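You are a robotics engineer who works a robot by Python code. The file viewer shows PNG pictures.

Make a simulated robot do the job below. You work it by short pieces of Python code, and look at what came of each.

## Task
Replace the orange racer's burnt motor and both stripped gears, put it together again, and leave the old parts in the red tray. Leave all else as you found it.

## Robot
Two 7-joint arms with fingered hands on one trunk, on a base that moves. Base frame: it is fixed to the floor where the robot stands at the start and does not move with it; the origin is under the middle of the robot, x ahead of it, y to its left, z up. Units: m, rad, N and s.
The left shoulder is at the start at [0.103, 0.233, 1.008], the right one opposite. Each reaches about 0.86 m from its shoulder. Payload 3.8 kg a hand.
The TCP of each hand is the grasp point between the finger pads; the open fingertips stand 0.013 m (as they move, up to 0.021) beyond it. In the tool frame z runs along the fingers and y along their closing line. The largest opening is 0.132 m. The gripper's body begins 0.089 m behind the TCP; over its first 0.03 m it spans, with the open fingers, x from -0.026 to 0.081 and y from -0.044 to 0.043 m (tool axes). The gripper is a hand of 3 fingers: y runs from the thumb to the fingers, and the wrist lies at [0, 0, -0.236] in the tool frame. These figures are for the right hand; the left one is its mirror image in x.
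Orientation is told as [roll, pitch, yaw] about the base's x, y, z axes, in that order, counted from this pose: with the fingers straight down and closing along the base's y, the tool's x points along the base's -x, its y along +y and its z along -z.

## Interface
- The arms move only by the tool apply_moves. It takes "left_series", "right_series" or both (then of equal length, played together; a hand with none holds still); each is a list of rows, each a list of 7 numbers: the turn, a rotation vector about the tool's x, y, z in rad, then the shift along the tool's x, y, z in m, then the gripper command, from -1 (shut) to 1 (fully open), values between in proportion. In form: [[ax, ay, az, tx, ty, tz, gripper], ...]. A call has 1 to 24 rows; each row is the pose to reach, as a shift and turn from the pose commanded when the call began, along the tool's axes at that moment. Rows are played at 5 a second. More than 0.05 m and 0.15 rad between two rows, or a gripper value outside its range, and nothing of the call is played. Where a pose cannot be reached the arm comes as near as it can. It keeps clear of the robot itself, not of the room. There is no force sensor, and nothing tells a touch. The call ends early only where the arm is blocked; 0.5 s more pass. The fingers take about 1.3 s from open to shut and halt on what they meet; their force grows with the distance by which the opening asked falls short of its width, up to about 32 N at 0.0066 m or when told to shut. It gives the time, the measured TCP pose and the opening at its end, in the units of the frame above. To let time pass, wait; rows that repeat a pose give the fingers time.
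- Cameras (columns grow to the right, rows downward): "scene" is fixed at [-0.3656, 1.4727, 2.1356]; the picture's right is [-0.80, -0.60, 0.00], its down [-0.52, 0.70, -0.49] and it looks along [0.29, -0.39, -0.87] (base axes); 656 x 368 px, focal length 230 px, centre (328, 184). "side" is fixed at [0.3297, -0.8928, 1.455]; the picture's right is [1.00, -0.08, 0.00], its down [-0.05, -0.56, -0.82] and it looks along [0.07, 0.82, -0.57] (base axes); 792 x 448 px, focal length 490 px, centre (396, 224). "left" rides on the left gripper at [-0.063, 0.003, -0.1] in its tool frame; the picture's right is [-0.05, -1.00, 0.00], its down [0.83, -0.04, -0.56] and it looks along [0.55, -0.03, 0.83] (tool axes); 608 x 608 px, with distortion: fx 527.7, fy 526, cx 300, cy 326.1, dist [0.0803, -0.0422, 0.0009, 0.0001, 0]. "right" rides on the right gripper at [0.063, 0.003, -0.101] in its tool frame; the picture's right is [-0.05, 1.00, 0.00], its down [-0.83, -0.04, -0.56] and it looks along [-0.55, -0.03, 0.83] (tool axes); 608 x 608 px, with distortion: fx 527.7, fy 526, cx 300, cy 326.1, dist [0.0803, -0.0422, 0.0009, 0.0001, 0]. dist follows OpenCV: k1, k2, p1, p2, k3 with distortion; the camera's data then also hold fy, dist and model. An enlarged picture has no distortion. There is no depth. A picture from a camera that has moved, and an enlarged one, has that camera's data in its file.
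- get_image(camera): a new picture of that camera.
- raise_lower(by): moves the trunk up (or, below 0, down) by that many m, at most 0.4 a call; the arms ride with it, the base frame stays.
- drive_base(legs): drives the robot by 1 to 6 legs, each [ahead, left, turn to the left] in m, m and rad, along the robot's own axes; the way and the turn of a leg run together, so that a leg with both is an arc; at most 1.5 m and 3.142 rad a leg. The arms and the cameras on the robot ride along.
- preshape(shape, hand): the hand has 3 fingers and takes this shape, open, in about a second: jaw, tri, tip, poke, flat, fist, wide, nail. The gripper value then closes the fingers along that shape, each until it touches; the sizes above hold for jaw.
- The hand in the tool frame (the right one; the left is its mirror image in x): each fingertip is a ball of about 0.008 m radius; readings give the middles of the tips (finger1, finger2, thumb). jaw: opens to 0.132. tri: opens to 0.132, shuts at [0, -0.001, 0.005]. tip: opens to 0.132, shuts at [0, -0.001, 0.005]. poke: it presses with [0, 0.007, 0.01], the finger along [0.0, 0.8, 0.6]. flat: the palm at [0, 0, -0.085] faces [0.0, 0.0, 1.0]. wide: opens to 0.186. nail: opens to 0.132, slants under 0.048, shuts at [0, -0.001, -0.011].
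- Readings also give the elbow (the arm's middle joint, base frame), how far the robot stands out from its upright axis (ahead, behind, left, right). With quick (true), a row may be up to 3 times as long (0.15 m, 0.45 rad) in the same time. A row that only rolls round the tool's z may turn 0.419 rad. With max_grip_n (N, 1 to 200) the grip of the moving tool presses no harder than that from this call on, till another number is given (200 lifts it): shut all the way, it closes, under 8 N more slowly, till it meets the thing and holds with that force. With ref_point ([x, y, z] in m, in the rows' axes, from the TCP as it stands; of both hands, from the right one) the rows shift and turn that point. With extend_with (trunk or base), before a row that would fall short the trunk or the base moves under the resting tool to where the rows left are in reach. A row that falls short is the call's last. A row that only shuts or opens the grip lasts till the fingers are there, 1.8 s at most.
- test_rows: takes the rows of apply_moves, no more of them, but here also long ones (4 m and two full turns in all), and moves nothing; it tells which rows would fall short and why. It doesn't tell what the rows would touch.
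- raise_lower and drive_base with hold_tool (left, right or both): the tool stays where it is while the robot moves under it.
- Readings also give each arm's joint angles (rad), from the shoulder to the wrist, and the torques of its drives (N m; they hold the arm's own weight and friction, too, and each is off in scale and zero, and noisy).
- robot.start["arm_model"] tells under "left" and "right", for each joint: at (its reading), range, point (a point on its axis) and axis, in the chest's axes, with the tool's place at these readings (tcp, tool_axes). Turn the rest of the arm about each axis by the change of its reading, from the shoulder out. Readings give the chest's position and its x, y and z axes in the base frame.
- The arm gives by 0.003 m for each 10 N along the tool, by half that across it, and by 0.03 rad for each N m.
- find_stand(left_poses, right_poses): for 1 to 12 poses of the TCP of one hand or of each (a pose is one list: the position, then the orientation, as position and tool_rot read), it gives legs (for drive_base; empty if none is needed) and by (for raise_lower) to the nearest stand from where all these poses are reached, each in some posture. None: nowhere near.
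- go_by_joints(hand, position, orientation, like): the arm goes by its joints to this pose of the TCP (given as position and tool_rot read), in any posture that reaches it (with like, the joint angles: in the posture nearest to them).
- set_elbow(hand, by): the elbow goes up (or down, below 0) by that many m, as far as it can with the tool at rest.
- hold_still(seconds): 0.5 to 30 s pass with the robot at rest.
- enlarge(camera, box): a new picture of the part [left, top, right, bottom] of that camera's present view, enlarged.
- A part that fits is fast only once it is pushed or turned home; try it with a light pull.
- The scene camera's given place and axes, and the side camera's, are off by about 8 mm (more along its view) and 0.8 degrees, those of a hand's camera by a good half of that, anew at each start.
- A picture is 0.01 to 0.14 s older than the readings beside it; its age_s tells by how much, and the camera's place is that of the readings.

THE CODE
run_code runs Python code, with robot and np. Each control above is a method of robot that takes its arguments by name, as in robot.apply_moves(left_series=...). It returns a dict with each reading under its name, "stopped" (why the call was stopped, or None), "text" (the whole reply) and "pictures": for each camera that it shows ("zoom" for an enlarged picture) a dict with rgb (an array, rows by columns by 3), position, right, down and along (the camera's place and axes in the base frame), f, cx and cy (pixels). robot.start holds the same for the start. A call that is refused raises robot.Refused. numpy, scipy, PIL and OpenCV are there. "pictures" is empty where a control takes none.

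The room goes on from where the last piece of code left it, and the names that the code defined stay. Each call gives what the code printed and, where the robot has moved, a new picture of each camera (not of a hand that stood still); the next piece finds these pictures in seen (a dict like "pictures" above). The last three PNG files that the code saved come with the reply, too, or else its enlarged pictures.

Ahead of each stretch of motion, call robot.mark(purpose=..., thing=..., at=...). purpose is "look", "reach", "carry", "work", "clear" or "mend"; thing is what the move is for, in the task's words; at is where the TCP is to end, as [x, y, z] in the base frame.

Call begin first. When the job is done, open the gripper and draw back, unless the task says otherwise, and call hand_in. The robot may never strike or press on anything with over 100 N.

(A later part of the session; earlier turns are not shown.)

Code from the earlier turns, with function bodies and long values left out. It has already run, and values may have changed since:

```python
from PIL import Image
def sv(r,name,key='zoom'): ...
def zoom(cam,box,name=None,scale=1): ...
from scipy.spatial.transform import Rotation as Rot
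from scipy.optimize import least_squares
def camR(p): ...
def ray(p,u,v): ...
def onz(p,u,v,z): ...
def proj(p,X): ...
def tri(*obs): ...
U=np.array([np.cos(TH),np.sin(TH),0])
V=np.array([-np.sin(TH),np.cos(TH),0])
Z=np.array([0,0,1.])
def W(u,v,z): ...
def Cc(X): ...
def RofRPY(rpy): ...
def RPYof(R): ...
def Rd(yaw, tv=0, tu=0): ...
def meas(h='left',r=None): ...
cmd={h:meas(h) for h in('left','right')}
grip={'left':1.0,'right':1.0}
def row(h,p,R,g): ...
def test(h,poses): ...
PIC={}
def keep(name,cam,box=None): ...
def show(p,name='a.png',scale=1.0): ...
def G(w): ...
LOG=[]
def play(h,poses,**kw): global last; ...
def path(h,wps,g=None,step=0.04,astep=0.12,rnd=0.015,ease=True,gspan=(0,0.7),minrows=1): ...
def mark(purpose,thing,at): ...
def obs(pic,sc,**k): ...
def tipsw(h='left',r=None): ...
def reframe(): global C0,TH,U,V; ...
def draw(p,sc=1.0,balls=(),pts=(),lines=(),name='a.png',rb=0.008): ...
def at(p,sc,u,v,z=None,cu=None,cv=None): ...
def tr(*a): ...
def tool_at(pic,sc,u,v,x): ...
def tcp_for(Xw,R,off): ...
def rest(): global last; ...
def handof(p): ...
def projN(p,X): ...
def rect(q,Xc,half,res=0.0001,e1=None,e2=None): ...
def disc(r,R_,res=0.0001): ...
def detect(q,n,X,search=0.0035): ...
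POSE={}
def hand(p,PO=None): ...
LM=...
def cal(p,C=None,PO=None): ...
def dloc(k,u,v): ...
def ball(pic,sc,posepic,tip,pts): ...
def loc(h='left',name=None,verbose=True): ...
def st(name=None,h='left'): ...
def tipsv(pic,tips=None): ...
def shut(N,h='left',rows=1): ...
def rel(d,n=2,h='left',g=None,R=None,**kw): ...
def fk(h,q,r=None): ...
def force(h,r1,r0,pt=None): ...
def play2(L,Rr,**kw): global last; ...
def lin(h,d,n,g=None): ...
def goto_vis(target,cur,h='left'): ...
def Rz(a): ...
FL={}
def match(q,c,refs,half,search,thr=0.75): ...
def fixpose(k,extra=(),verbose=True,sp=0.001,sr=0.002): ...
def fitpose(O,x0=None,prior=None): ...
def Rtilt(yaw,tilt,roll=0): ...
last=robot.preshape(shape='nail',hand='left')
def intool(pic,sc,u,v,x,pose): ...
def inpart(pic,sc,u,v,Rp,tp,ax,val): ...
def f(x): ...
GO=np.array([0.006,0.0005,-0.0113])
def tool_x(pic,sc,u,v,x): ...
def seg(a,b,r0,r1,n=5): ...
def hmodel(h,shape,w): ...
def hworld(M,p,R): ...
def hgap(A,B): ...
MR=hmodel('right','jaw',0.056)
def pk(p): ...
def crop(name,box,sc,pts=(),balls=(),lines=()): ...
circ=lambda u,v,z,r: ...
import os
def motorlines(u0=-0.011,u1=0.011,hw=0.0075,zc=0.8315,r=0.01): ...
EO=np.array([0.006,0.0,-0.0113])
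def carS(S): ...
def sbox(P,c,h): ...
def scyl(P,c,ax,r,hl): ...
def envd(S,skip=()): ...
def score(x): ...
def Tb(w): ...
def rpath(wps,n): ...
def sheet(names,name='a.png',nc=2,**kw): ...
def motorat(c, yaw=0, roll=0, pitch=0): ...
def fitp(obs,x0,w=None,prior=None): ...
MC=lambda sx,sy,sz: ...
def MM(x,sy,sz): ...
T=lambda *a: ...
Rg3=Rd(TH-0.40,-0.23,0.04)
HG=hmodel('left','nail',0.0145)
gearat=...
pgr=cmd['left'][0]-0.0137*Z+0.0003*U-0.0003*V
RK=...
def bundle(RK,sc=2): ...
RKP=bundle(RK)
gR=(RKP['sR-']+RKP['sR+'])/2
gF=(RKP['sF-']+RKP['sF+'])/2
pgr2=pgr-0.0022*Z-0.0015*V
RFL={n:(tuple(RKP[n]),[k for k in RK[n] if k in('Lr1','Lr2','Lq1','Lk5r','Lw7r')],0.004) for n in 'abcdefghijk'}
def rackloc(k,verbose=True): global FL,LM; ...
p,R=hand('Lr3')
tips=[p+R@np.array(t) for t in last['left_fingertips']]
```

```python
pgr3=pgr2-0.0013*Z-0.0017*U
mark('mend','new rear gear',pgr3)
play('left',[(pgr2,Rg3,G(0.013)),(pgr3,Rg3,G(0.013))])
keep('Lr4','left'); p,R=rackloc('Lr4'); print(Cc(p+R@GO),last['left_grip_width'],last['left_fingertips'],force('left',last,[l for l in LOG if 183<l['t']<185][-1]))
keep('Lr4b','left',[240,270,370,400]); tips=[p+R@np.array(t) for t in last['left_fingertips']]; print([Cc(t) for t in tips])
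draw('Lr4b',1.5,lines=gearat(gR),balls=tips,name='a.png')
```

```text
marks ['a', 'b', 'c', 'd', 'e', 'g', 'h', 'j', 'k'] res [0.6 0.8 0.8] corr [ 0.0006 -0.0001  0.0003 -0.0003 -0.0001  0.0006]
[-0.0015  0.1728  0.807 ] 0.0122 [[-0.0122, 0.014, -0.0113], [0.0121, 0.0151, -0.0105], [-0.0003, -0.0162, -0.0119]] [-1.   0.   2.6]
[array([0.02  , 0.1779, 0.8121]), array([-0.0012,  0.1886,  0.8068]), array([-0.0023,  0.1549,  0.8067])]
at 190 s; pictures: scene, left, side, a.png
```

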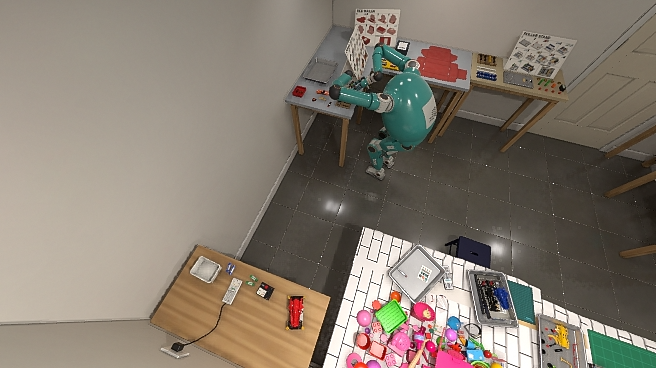

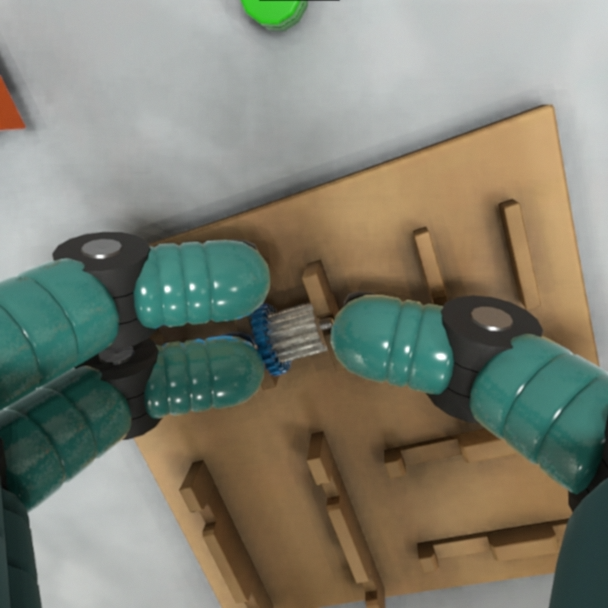

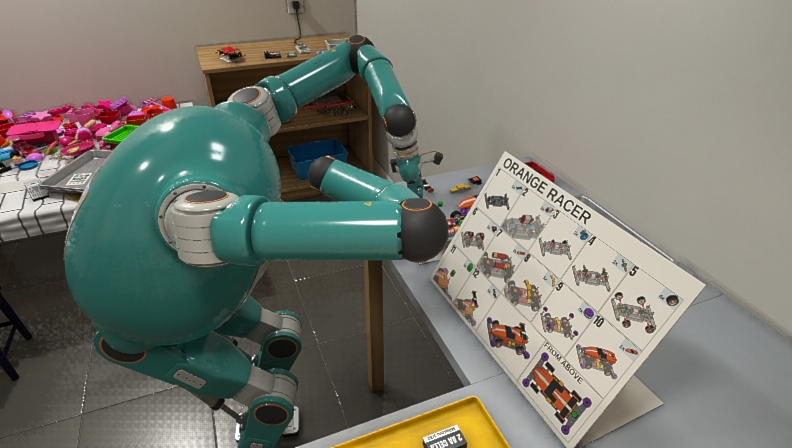

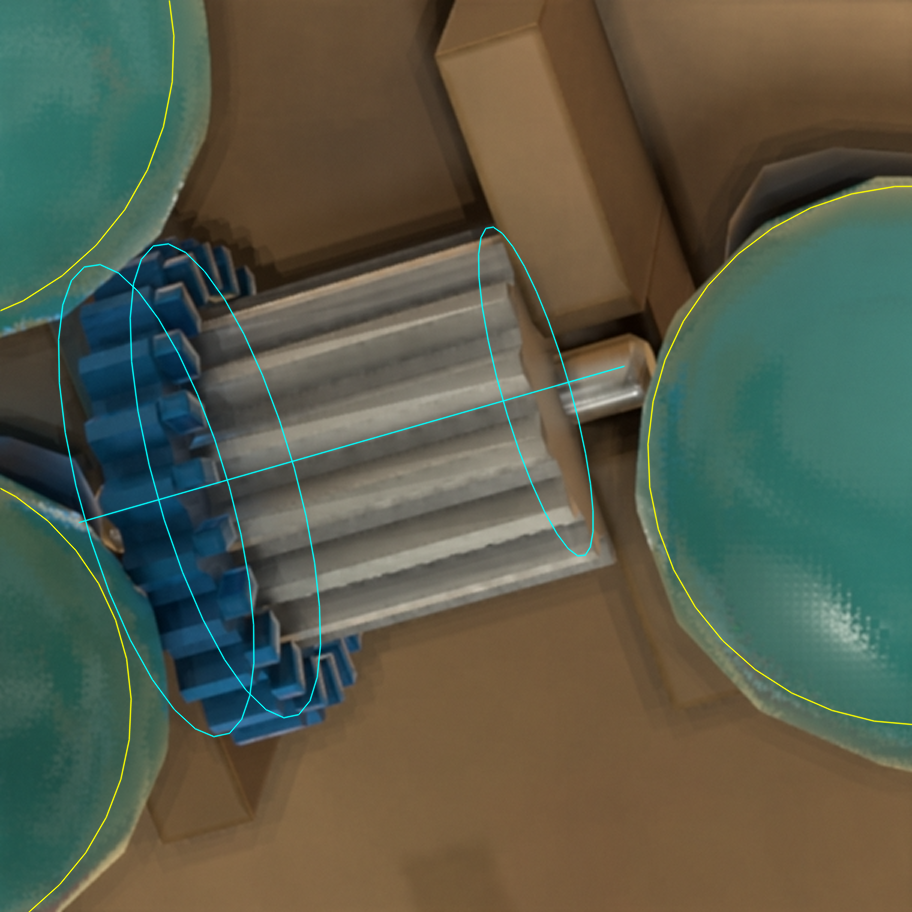

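```python
pgr4=pgr3+0.0007*Z+0.0009*V
mark('mend','new rear gear',pgr4)
play('left',[(pgr4,Rg3,G(0.008)),(pgr4,Rg3,G(0.003)),(pgr4,Rg3,G(0.003))],max_grip_n=10)
keep('Lr5','left'); p,R=rackloc('Lr5'); print(Cc(p+R@GO),last['left_grip_width'],last['left_fingertips'],force('left',last,[l for l in LOG if 183<l['t']<185][-1]))
keep('Lr5a','left',[200,220,420,440])
Image.fromarray(np.hstack([PIC['Lh10a']['rgb'],PIC['Lr5a']['rgb']])).save('a.png')
```

```text
marks ['a', 'b', 'c', 'd', 'e', 'g', 'h', 'i', 'j', 'k'] res [0.5 0.5 0.7] corr [ 0.0005  0.0001  0.0001  0.0004 -0.0006  0.0009]
[-0.0018  0.1738  0.8075] 0.0056 [[-0.0112, 0.0071, -0.013], [0.0112, 0.0132, -0.0098], [0.0003, -0.0121, -0.0124]] [-0.5  0.1  1.2]
at 192 s; pictures: scene, left, side, a.png
```

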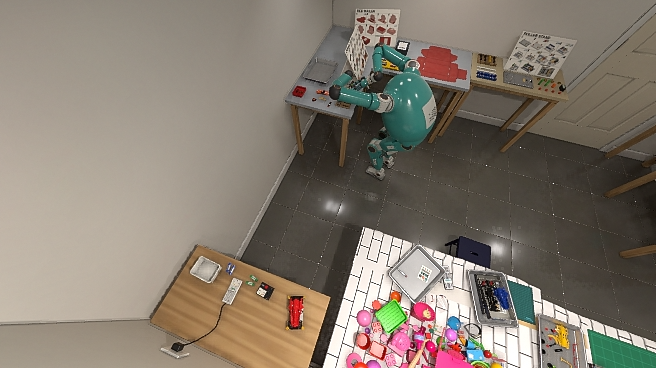

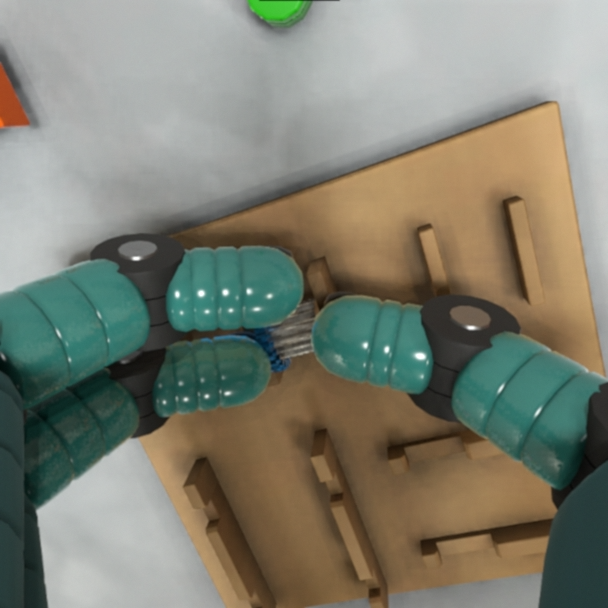

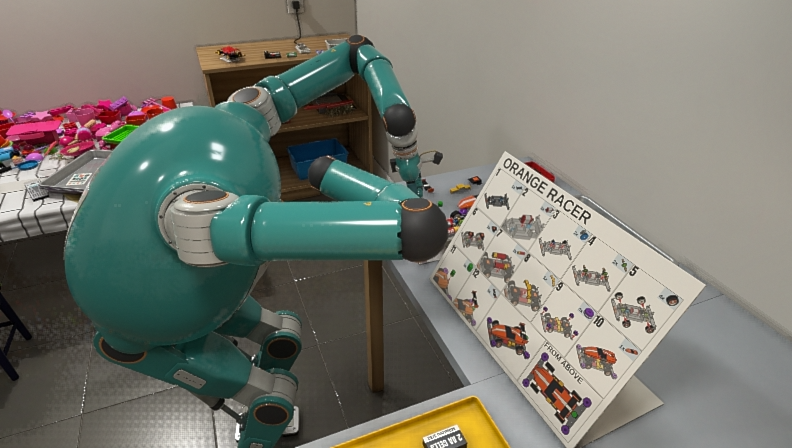

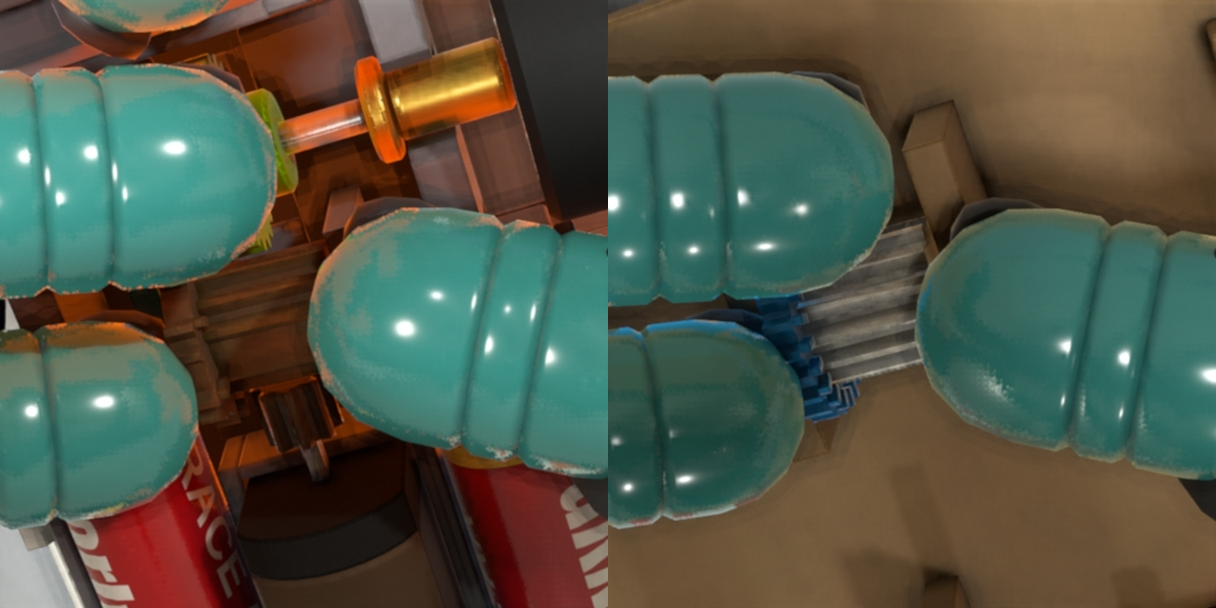

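```python
goff=np.array([0.0008,-0.0002,-0.0107])
def gear_tcp(c,R,off=goff): return tcp_for(W(*(np.array(c)-off)),R,GO)
ps=gear_tcp((0.0285,0,0.8324),Rg3)
p0=cmd['left'][0]
wp=[(p0+0.02*Z,Rg3),(W(0.025,0.14,0.862),Rg3),(ps+0.04*Z+0.03*V,Rg3),(ps+0.030*Z,Rg3),(ps+0.012*Z,Rg3)]
LL=path('left',wp,rnd=0.01,step=0.03)
B=hworld(MR,*meas('right'))
print(len(LL),min(hgap(hworld(HG,*x[:2]),B) for x in LL))
mark('carry','new rear gear',ps)
play('left',LL)
p,R=st('Lr6'); print('mid',Cc(p+R@GO)); keep('Lr6a','left',[210,230,390,410]); keep('Rr6','right',[160,290,280,410]); keep('Rr6f','right'); fixpose('Rr6f')
gpR=[W(u,s*v,0.834) for u in(0.0227,0.0345) for v in (0.0074,0.0099) for s in (1,-1)]
gc=Cc(p+R@GO)+goff; print(gc)
draw('Lr6a',1.5,pts=gpR,lines=gearat(gc),name='a.png'); draw('Rr6',1.5,pts=gpR,lines=gearat(gc),name='b.png')
```

```text
11 (0.032, 33, 15)
 marks ['rP', 'rM', 'hrP1', 'hrM1', 'hrP2', 'hfP1', 'hfM1', 'hfP2'] res [0.7 1.  1.1] corr [-0.0006 -0.0004  0.0004 -0.0007  0.0005  0.0003]
t 194.5 vis [ 0.0366 -0.0011  0.845 ] read [ 0.0358 -0.0013  0.8443] cmd [ 0.0355 -0.0022  0.8452] rpy [ 0.1262 -0.193  -0.1171] w 0.0043
 tips tool [[-0.0124, 0.0077, -0.0122], [0.0112, 0.0132, -0.0098], [0.0002, -0.0128, -0.0109]] car [[0.0479, 0.0005, 0.8602], [0.0294, 0.0151, 0.854], [0.0291, -0.0132, 0.854]]
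 tau [16.23, 5.26, 5.69, -1.29, -0.25, 0.01, 0.02] q [2.391, 0.702, -1.58, 1.541, -1.48, 1.482, -0.34]
mid [0.0289 0.0013 0.8549]
 no landmarks
[0.0297 0.0011 0.8442]
at 195 s; pictures: scene, left, side, a.png, b.png
```

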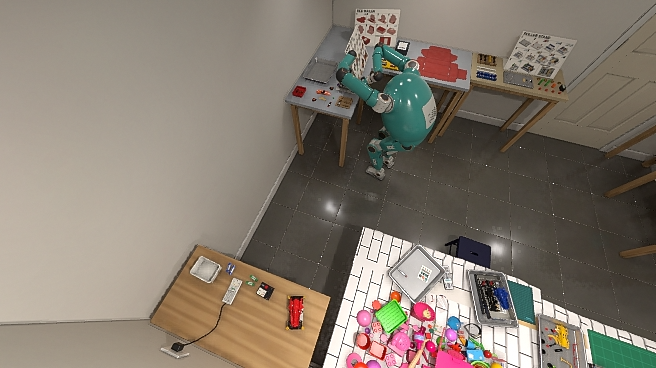

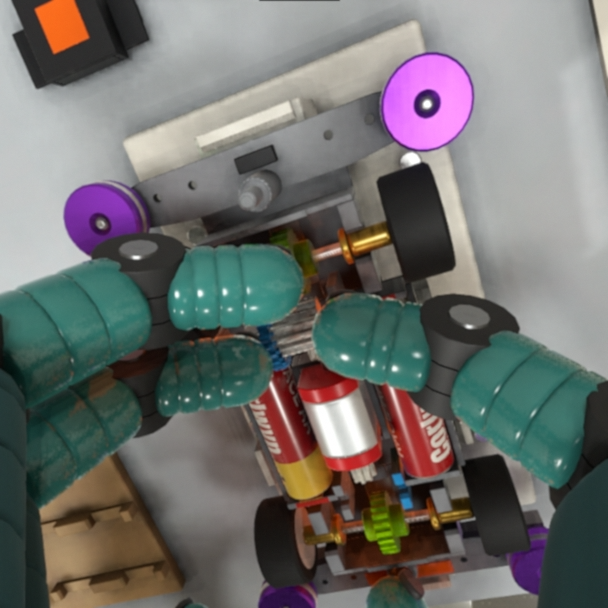

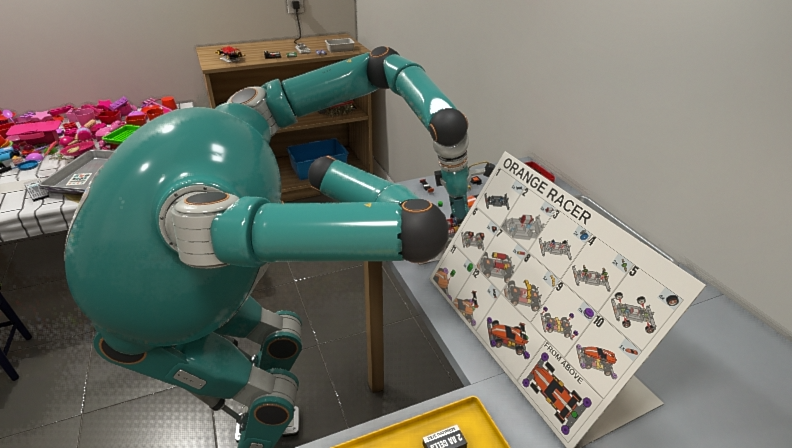

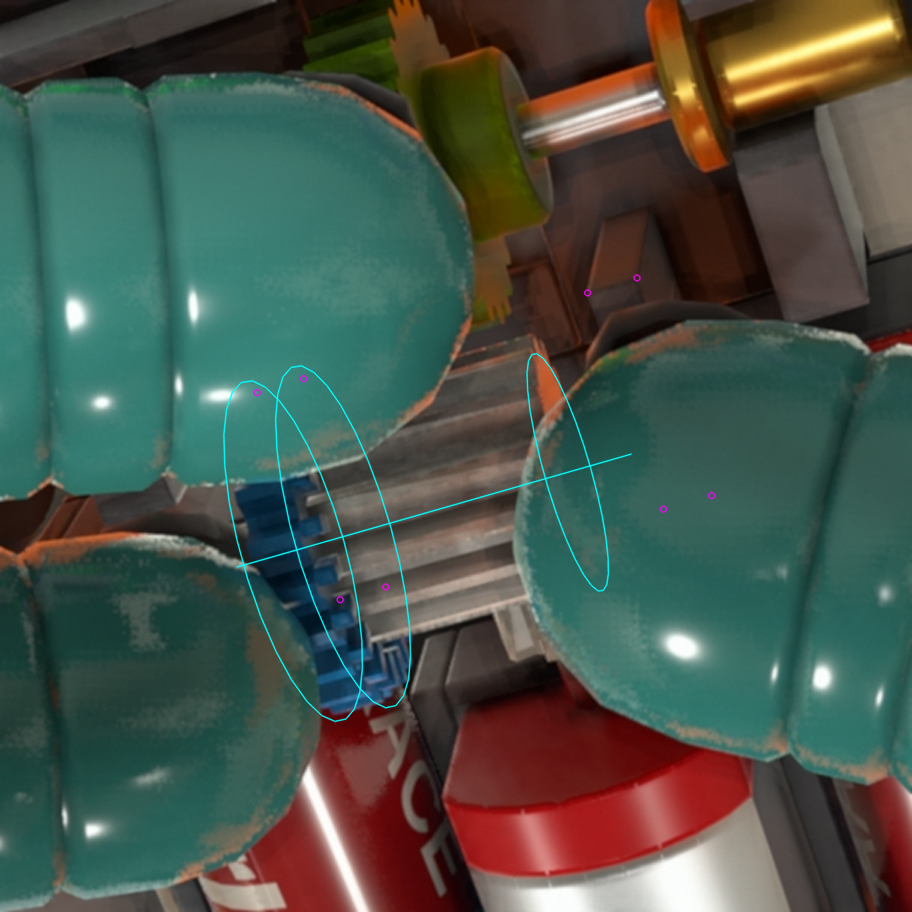

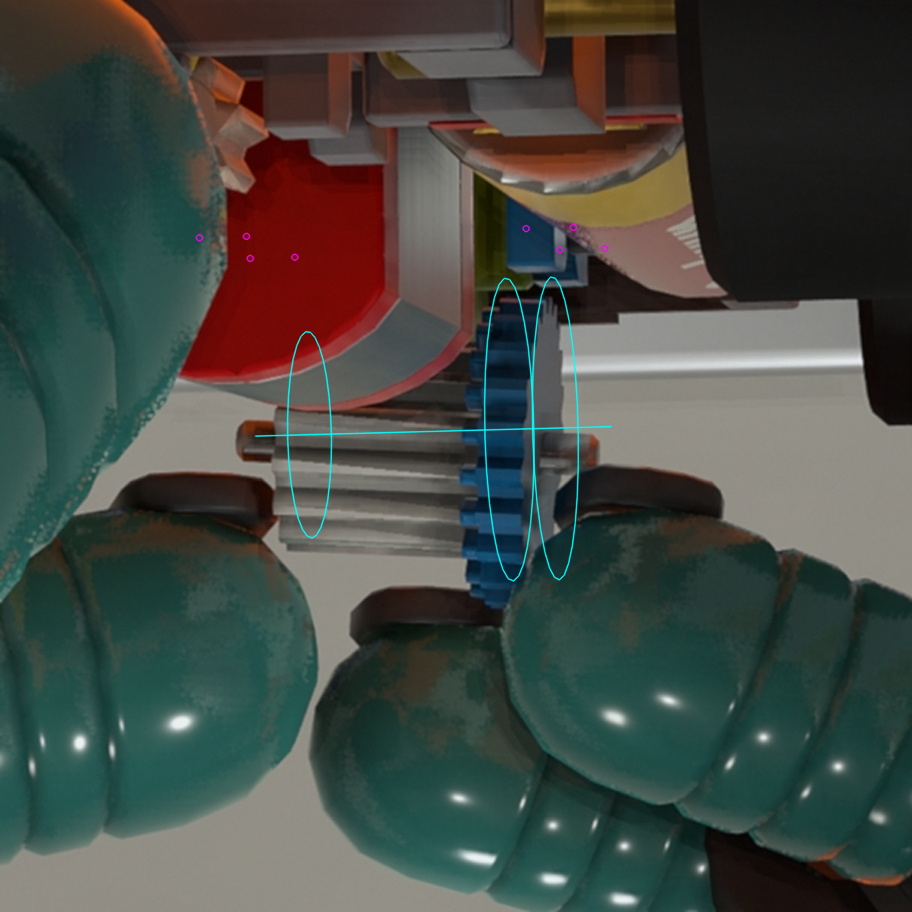

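```python
keep('Rr6b','right',[100,220,380,500]); 
draw('Rr6b',2,pts=[W(*LM[k]) for k in ('hfP1','hfP2','fP','rP')]+[W(0.061,0,0.847)],name='a.png')
keep('Lr6b','left',[250,270,360,380]); draw('Lr6b',1.5,pts=gpR,name='b.png')
draw('Lg2a' if 0 else 'Lm1a',1.5,pts=gpR,name='c.png')
```

```text
at 195 s; pictures: a.png, b.png, c.png
```

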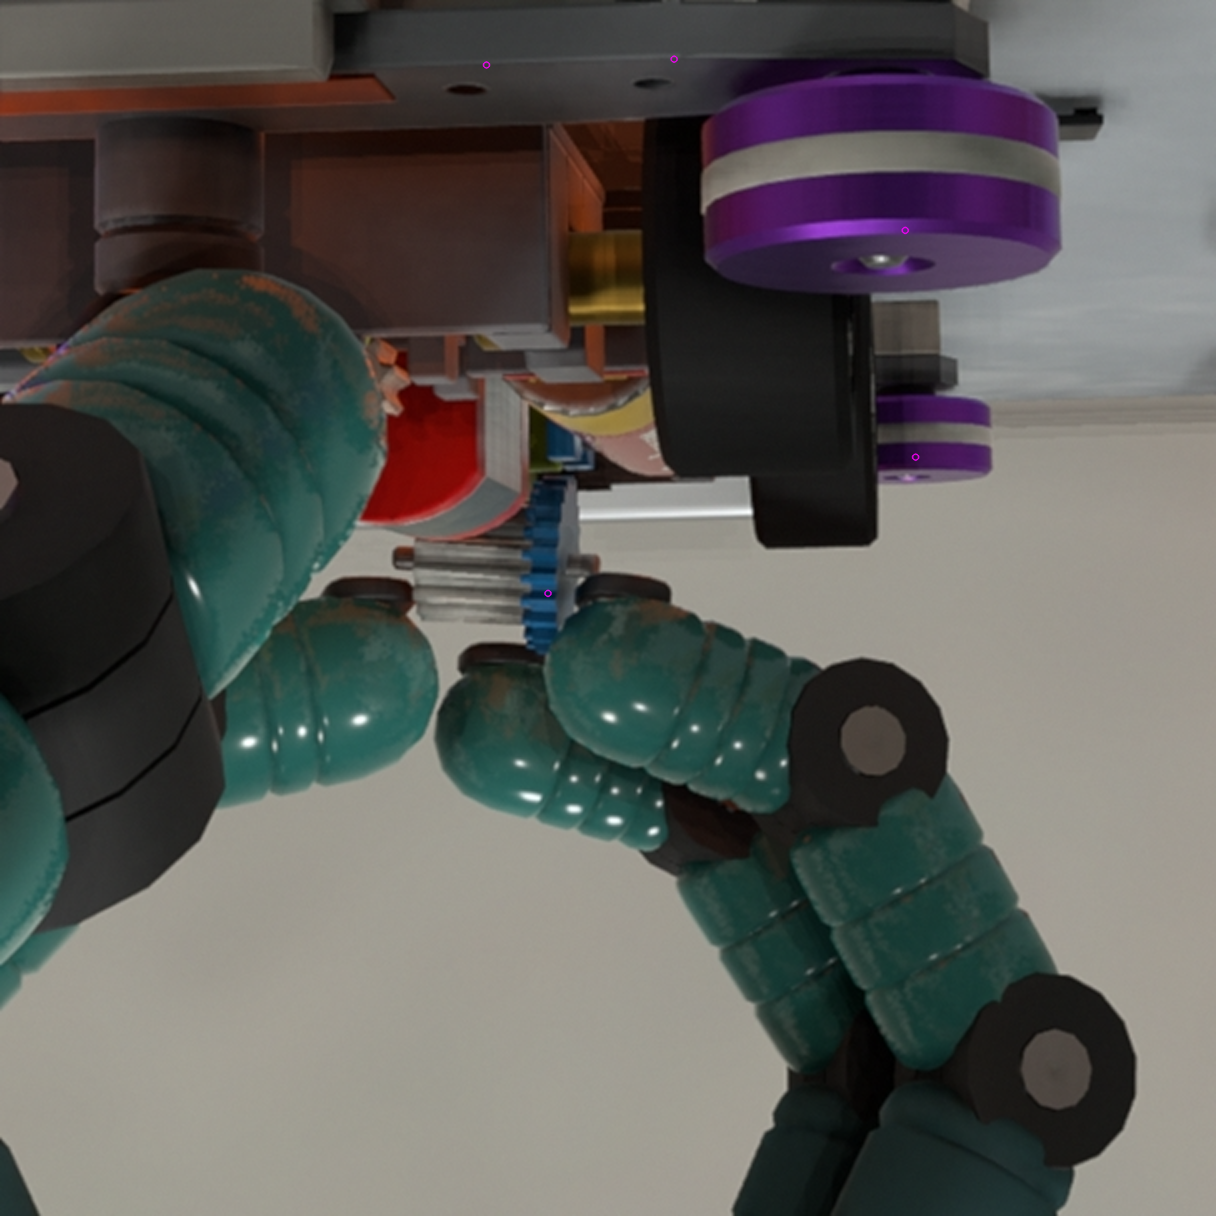

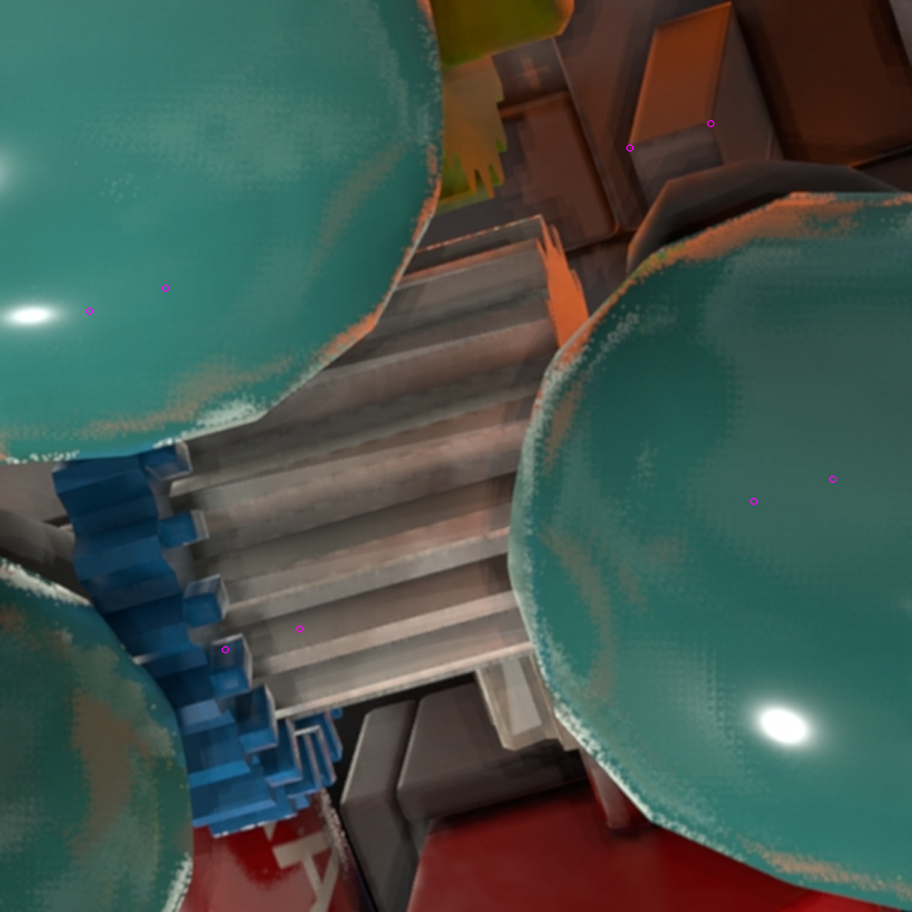

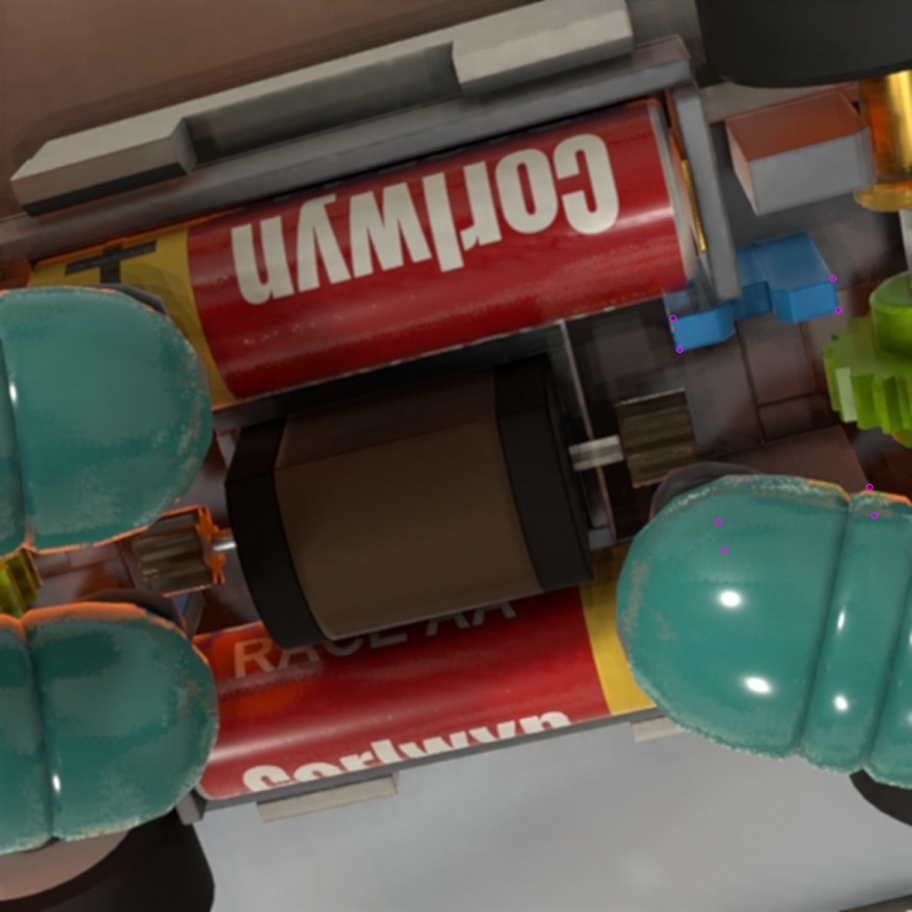

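```python
def X_(n,k,sc,u,v,c=None): return (n,W(*(LM[n] if c is None else c)),k,(u+.5)/sc-.5,(v+.5)/sc-.5)
ex=[X_('hfP1','Rr6b',2,466,90),X_('hfP2','Rr6b',2,653,84),X_('fP','Rr6b',2,883,264),X_('rP','Rr6b',2,908,478),X_('pb','Rr6',1.5,508,268,(0.0227,0.0074,0.834)),X_('pg','Rr6',1.5,264,128,(-0.0345,0.0074,0.834))]
fixpose('Rr6f',extra=ex,sp=0.002)
def rayp(k,sc,u,v):
    o,d=ray(cal(k),(u+.5)/sc-.5,(v+.5)/sc-.5); return o,d/np.linalg.norm(d)
def axisplane(k,sc,e1,e2):
    n=[]
    for e in (e1,e2):
        o,a=rayp(k,sc,*e[0]); o,b=rayp(k,sc,*e[1]); m=np.cross(a,b); n.append(m/np.linalg.norm(m))
    m=n[0]+n[1]; return o,m/np.linalg.norm(m)
def hit(pl,r): o,n=pl; a,d=r; return Cc(a+d*((o-a)@n)/(d@n))
pl_=axisplane('Lr6b',1.5,((420,250),(541,215)),((275,718),(530,648)))
sM=hit(pl_,rayp('Rr6',1.5,237.5,441)); sP=hit(pl_,rayp('Rr6',1.5,598.5,452)); print(sM,sP,(sM+sP)/2,sP-sM)
print('post',at('Rr6',1.5,508,268,cu=0.0227),at('Rr6',1.5,556,268,cu=0.0227),at('Rr6',1.5,588,285,cu=0.0345))
print('slot edges',at('Lm1a',1.5,733,334,z=0.834),at('Lm1a',1.5,779,321,z=0.834),at('Lm1a',1.5,680,350,z=0.834),at('Lm1a',1.5,837,309,z=0.834))
def gearl(a,b,r1=0.0084,r2=0.0057):
    a=W(*a); b=W(*b); c=(a+b)/2; e=(b-a)/np.linalg.norm(b-a); f=np.cross(e,Z); f/=np.linalg.norm(f); g=np.cross(e,f)
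    C=lambda s,r:[c+e*s+r*(np.cos(t)*f+np.sin(t)*g) for t in np.linspace(0,2*np.pi,30)]
    return [C(0.0067,r1),C(0.0042,r1),C(-0.0067,r2),[a,b]]
draw('Lr6b',1.0,pts=gpR,lines=gearl(sM,sP),name='_a.png'); draw('Rr6',1.0,pts=gpR,lines=gearl(sM,sP),name='_b.png')
Image.fromarray(np.hstack([np.array(Image.open('_a.png')),np.array(Image.open('_b.png'))])).save('a.png'); os.remove('_a.png'); os.remove('_b.png')
```

```text
marks ['hfP1', 'hfM1', 'hfP2', 'hfP1', 'hfP2', 'fP', 'rP', 'pb', 'pg'] res [1.1 1.4 2.4] corr [ 0.0066 -0.0018 -0.0004  0.0013 -0.0007  0.0003]
[ 0.0297 -0.0086  0.8424] [0.0302 0.011  0.8435] [0.03   0.0012 0.8429] [0.0005 0.0196 0.0011]
post [0.0227 0.0074 0.8341] [0.0227 0.0099 0.8341] [0.0345 0.0099 0.8339]
slot edges [0.0268 0.0075 0.834 ] [0.0302 0.0077 0.834 ] [0.0227 0.0073 0.834 ] [0.0344 0.0075 0.834 ]
at 195 s; pictures: a.png
```

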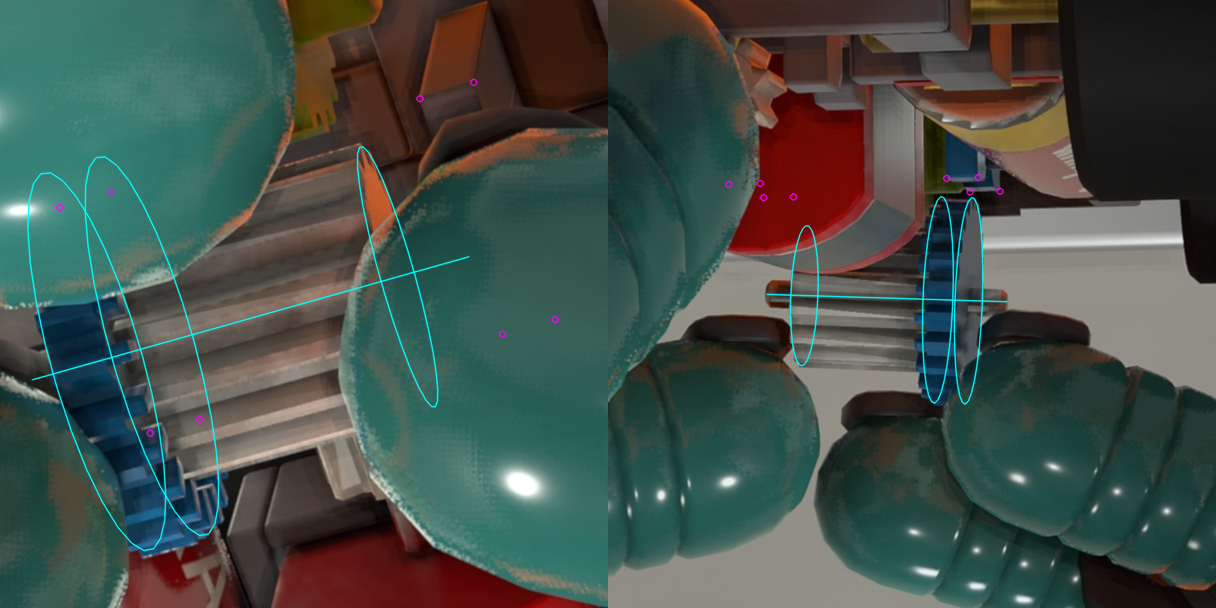

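```python
def repose(c,dR,d,h='left'):
    p0,R0=cmd[h]; c=W(*c); return c+dR@(p0-c)+d[0]*U+d[1]*V+d[2]*Z, dR@R0
dR=Rot.from_rotvec(Z*0.024).as_matrix()@Rot.from_rotvec(U*-0.052).as_matrix()
p1,R1=repose((0.03,0.0012,0.8429),dR,(-0.0014,-0.0012,0))
mark('carry','new rear gear',p1-0.01*Z)
play('left',[(p1,R1,grip['left']),(p1-0.002*Z,R1,grip['left']),(p1-0.0045*Z,R1,grip['left'])])
p,R=st('Lr7'); print('mid',Cc(p+R@GO)); keep('Lr7b','left',[250,270,360,380]); keep('Rr7','right',[160,290,280,410]); keep('Rr7b','right',[100,220,380,500])
def two(a,b,name='a.png',sc=1.0,**kw):
    draw(a,sc,name='_a.png',**kw); draw(b,sc,name='_b.png',**kw)
    Image.fromarray(np.hstack([np.array(Image.open('_a.png')),np.array(Image.open('_b.png'))])).save(name); os.remove('_a.png'); os.remove('_b.png')
draw('Lr7b',1.5,pts=gpR,name='a.png'); show(PIC['Rr7'],'b.png',1.5)
```

```text
marks ['rP', 'hrP1', 'hrM1', 'hfM1', 'hfP2'] res [0.6 1.1 1.8] corr [ 0.0005 -0.0009 -0.0001 -0.0005 -0.0008 -0.0004]
t 195.6 vis [ 0.0348 -0.002   0.8411] read [ 0.0341 -0.0036  0.8405] cmd [ 0.0341 -0.0031  0.8409] rpy [ 0.0756 -0.2151 -0.0831] w 0.0043
 tips tool [[-0.0124, 0.0077, -0.0122], [0.0112, 0.0132, -0.0098], [0.0002, -0.0128, -0.0109]] car [[0.0461, 0.0007, 0.8562], [0.0272, 0.0144, 0.8493], [0.0276, -0.0138, 0.8508]]
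 tau [16.19, 5.15, 5.76, -1.47, -0.25, -0.03, -0.09] q [2.375, 0.731, -1.571, 1.585, -1.499, 1.438, -0.29]
mid [0.027  0.0007 0.8509]
at 196 s; pictures: scene, left, side, a.png, b.png
```

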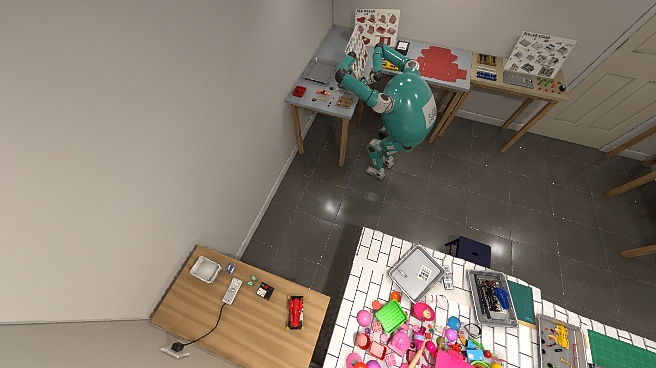

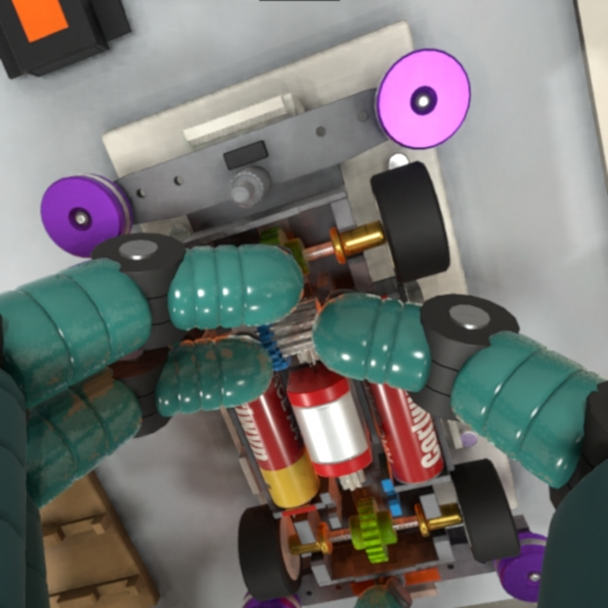

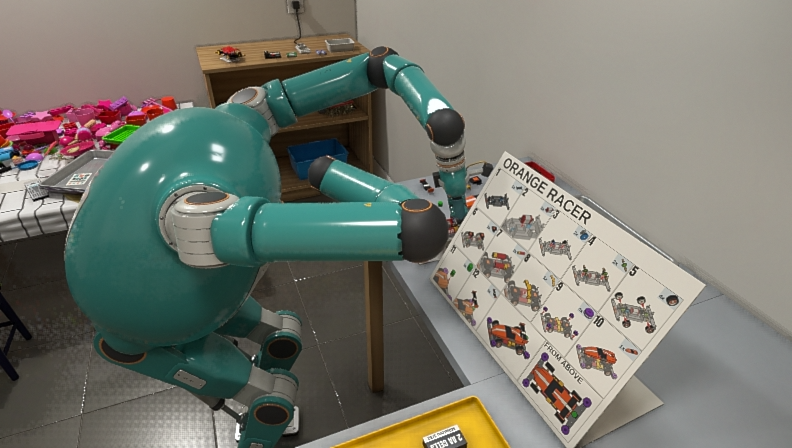

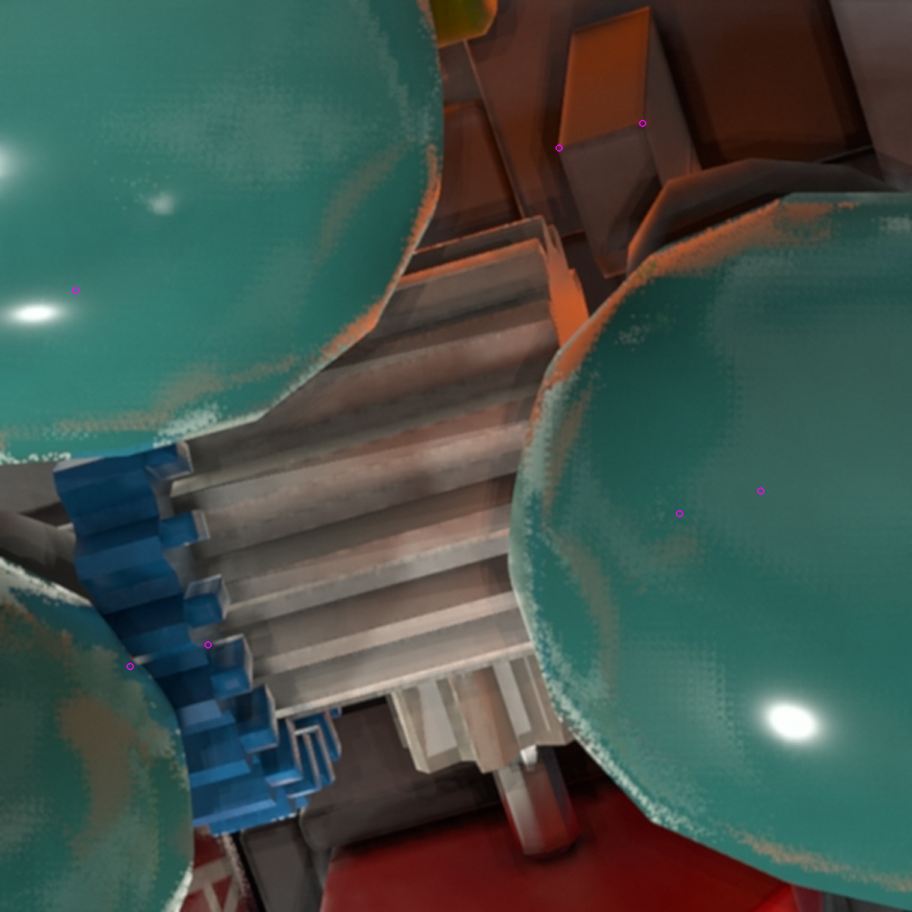

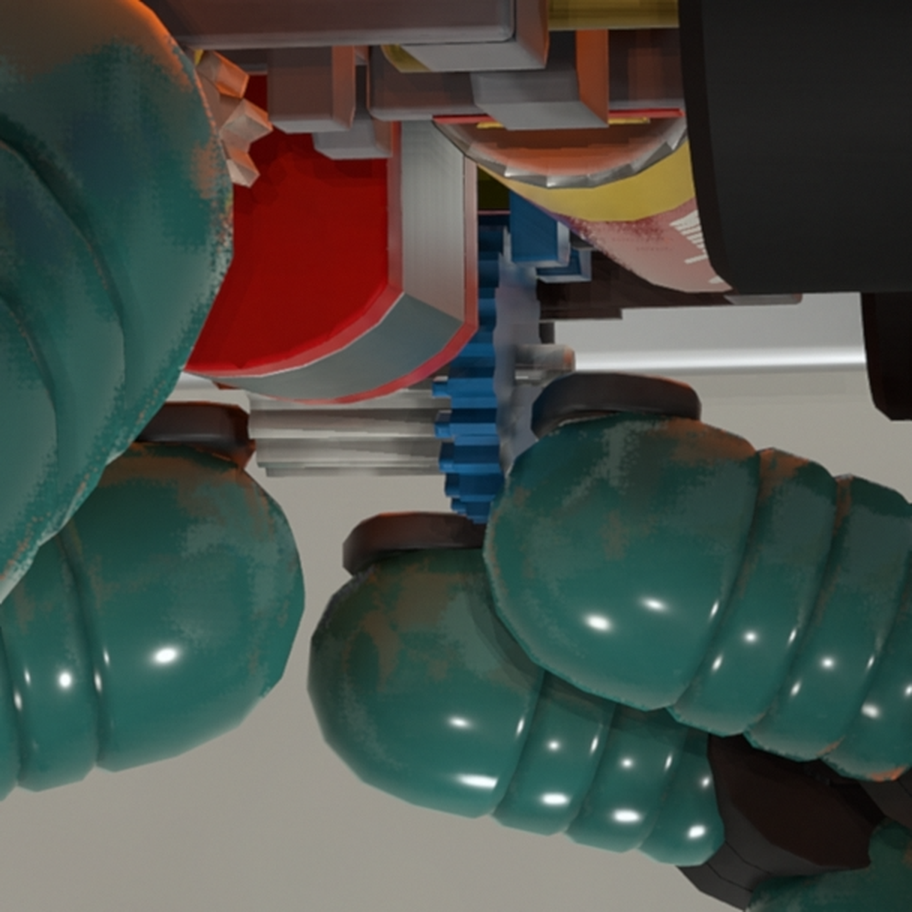

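```python
def carry(Xc,k0,k1):
    p0,R0=hand(k0); p1,R1=hand(k1); return Cc(p1+R1@R0.T@(W(*Xc)-p0))
print(carry(sM,'Lr6','Lr7'),carry(sP,'Lr6','Lr7'))
keep('Rr7f','right'); fixpose('Rr7f',extra=[X_('pb','Rr7',1.5,512,263,(0.0227,0.0074,0.834)),X_('pg','Rr7',1.5,268,123,(-0.0345,0.0074,0.834)),X_('pb2','Rr7',1.5,591,280,(0.0345,0.0099,0.834))],sp=0.002,sr=0.005)
pl_=axisplane('Lr7b',1.5,((420,250),(541,215)),((275,718),(530,648)))
print(hit(pl_,rayp('Rr7',1.5,572,358)))
print('post -v corner',at('Lr7b',1.5,560,149,z=0.834),at('Lr7b',1.5,607,277,z=0.834))
```

```text
[ 0.0281 -0.0098  0.8389] [0.0282 0.0098 0.839 ]
 marks ['pb', 'pg', 'pb2'] res [0.1 0.2 0.3] corr [ 0.002  -0.      0.0005  0.0009 -0.0016  0.0003]
[0.0281 0.0097 0.8388]
post -v corner [ 0.0345 -0.0074  0.834 ] [ 0.0304 -0.0076  0.834 ]
at 196 s; pictures: none, as the robot has not moved
```

```python
freeL=last
p2=cmd['left'][0]+0.0003*U
mark('work','new rear gear',p2-0.0065*Z)
play('left',[(p2-d*Z,R1,grip['left']) for d in (0.002,0.004,0.006,0.0075)])
p,R=st('Lr8'); print('mid',Cc(p+R@GO),force('left',last,freeL)); keep('Lr8b','left',[250,270,360,380]); keep('Rr8','right',[160,290,280,410])
print(carry(sM,'Lr6','Lr8'),carry(sP,'Lr6','Lr8'))
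draw('Lr8b',1.5,pts=gpR,name='a.png'); show(PIC['Rr8'],'b.png',1.5)
```

```text
marks ['rP', 'rM', 'hrP1', 'hrM1', 'hrP2', 'hfM1'] res [0.7 1.1 1.3] corr [-0.0006  0.0001 -0.0001 -0.0018 -0.0009 -0.0008]
t 196.9 vis [ 0.0358 -0.0023  0.8349] read [ 0.0343 -0.0038  0.8348] cmd [ 0.0344 -0.0031  0.8334] rpy [ 0.0776 -0.2156 -0.0829] w 0.0047
 tips tool [[-0.0122, 0.007, -0.0137], [0.0112, 0.0132, -0.0098], [0.0002, -0.0128, -0.0109]] car [[0.0462, -0.0001, 0.8513], [0.0281, 0.0142, 0.843], [0.0286, -0.014, 0.8445]]
 tau [14.96, 3.3, 5.47, -1.7, 0.1, -0.02, -0.06] q [2.365, 0.73, -1.574, 1.585, -1.508, 1.429, -0.288]
mid [0.028  0.0005 0.8446] [-1. -0. -2.]
[ 0.0291 -0.01    0.8327] [0.0292 0.0096 0.8327]
at 197 s; pictures: scene, left, side, a.png, b.png
```

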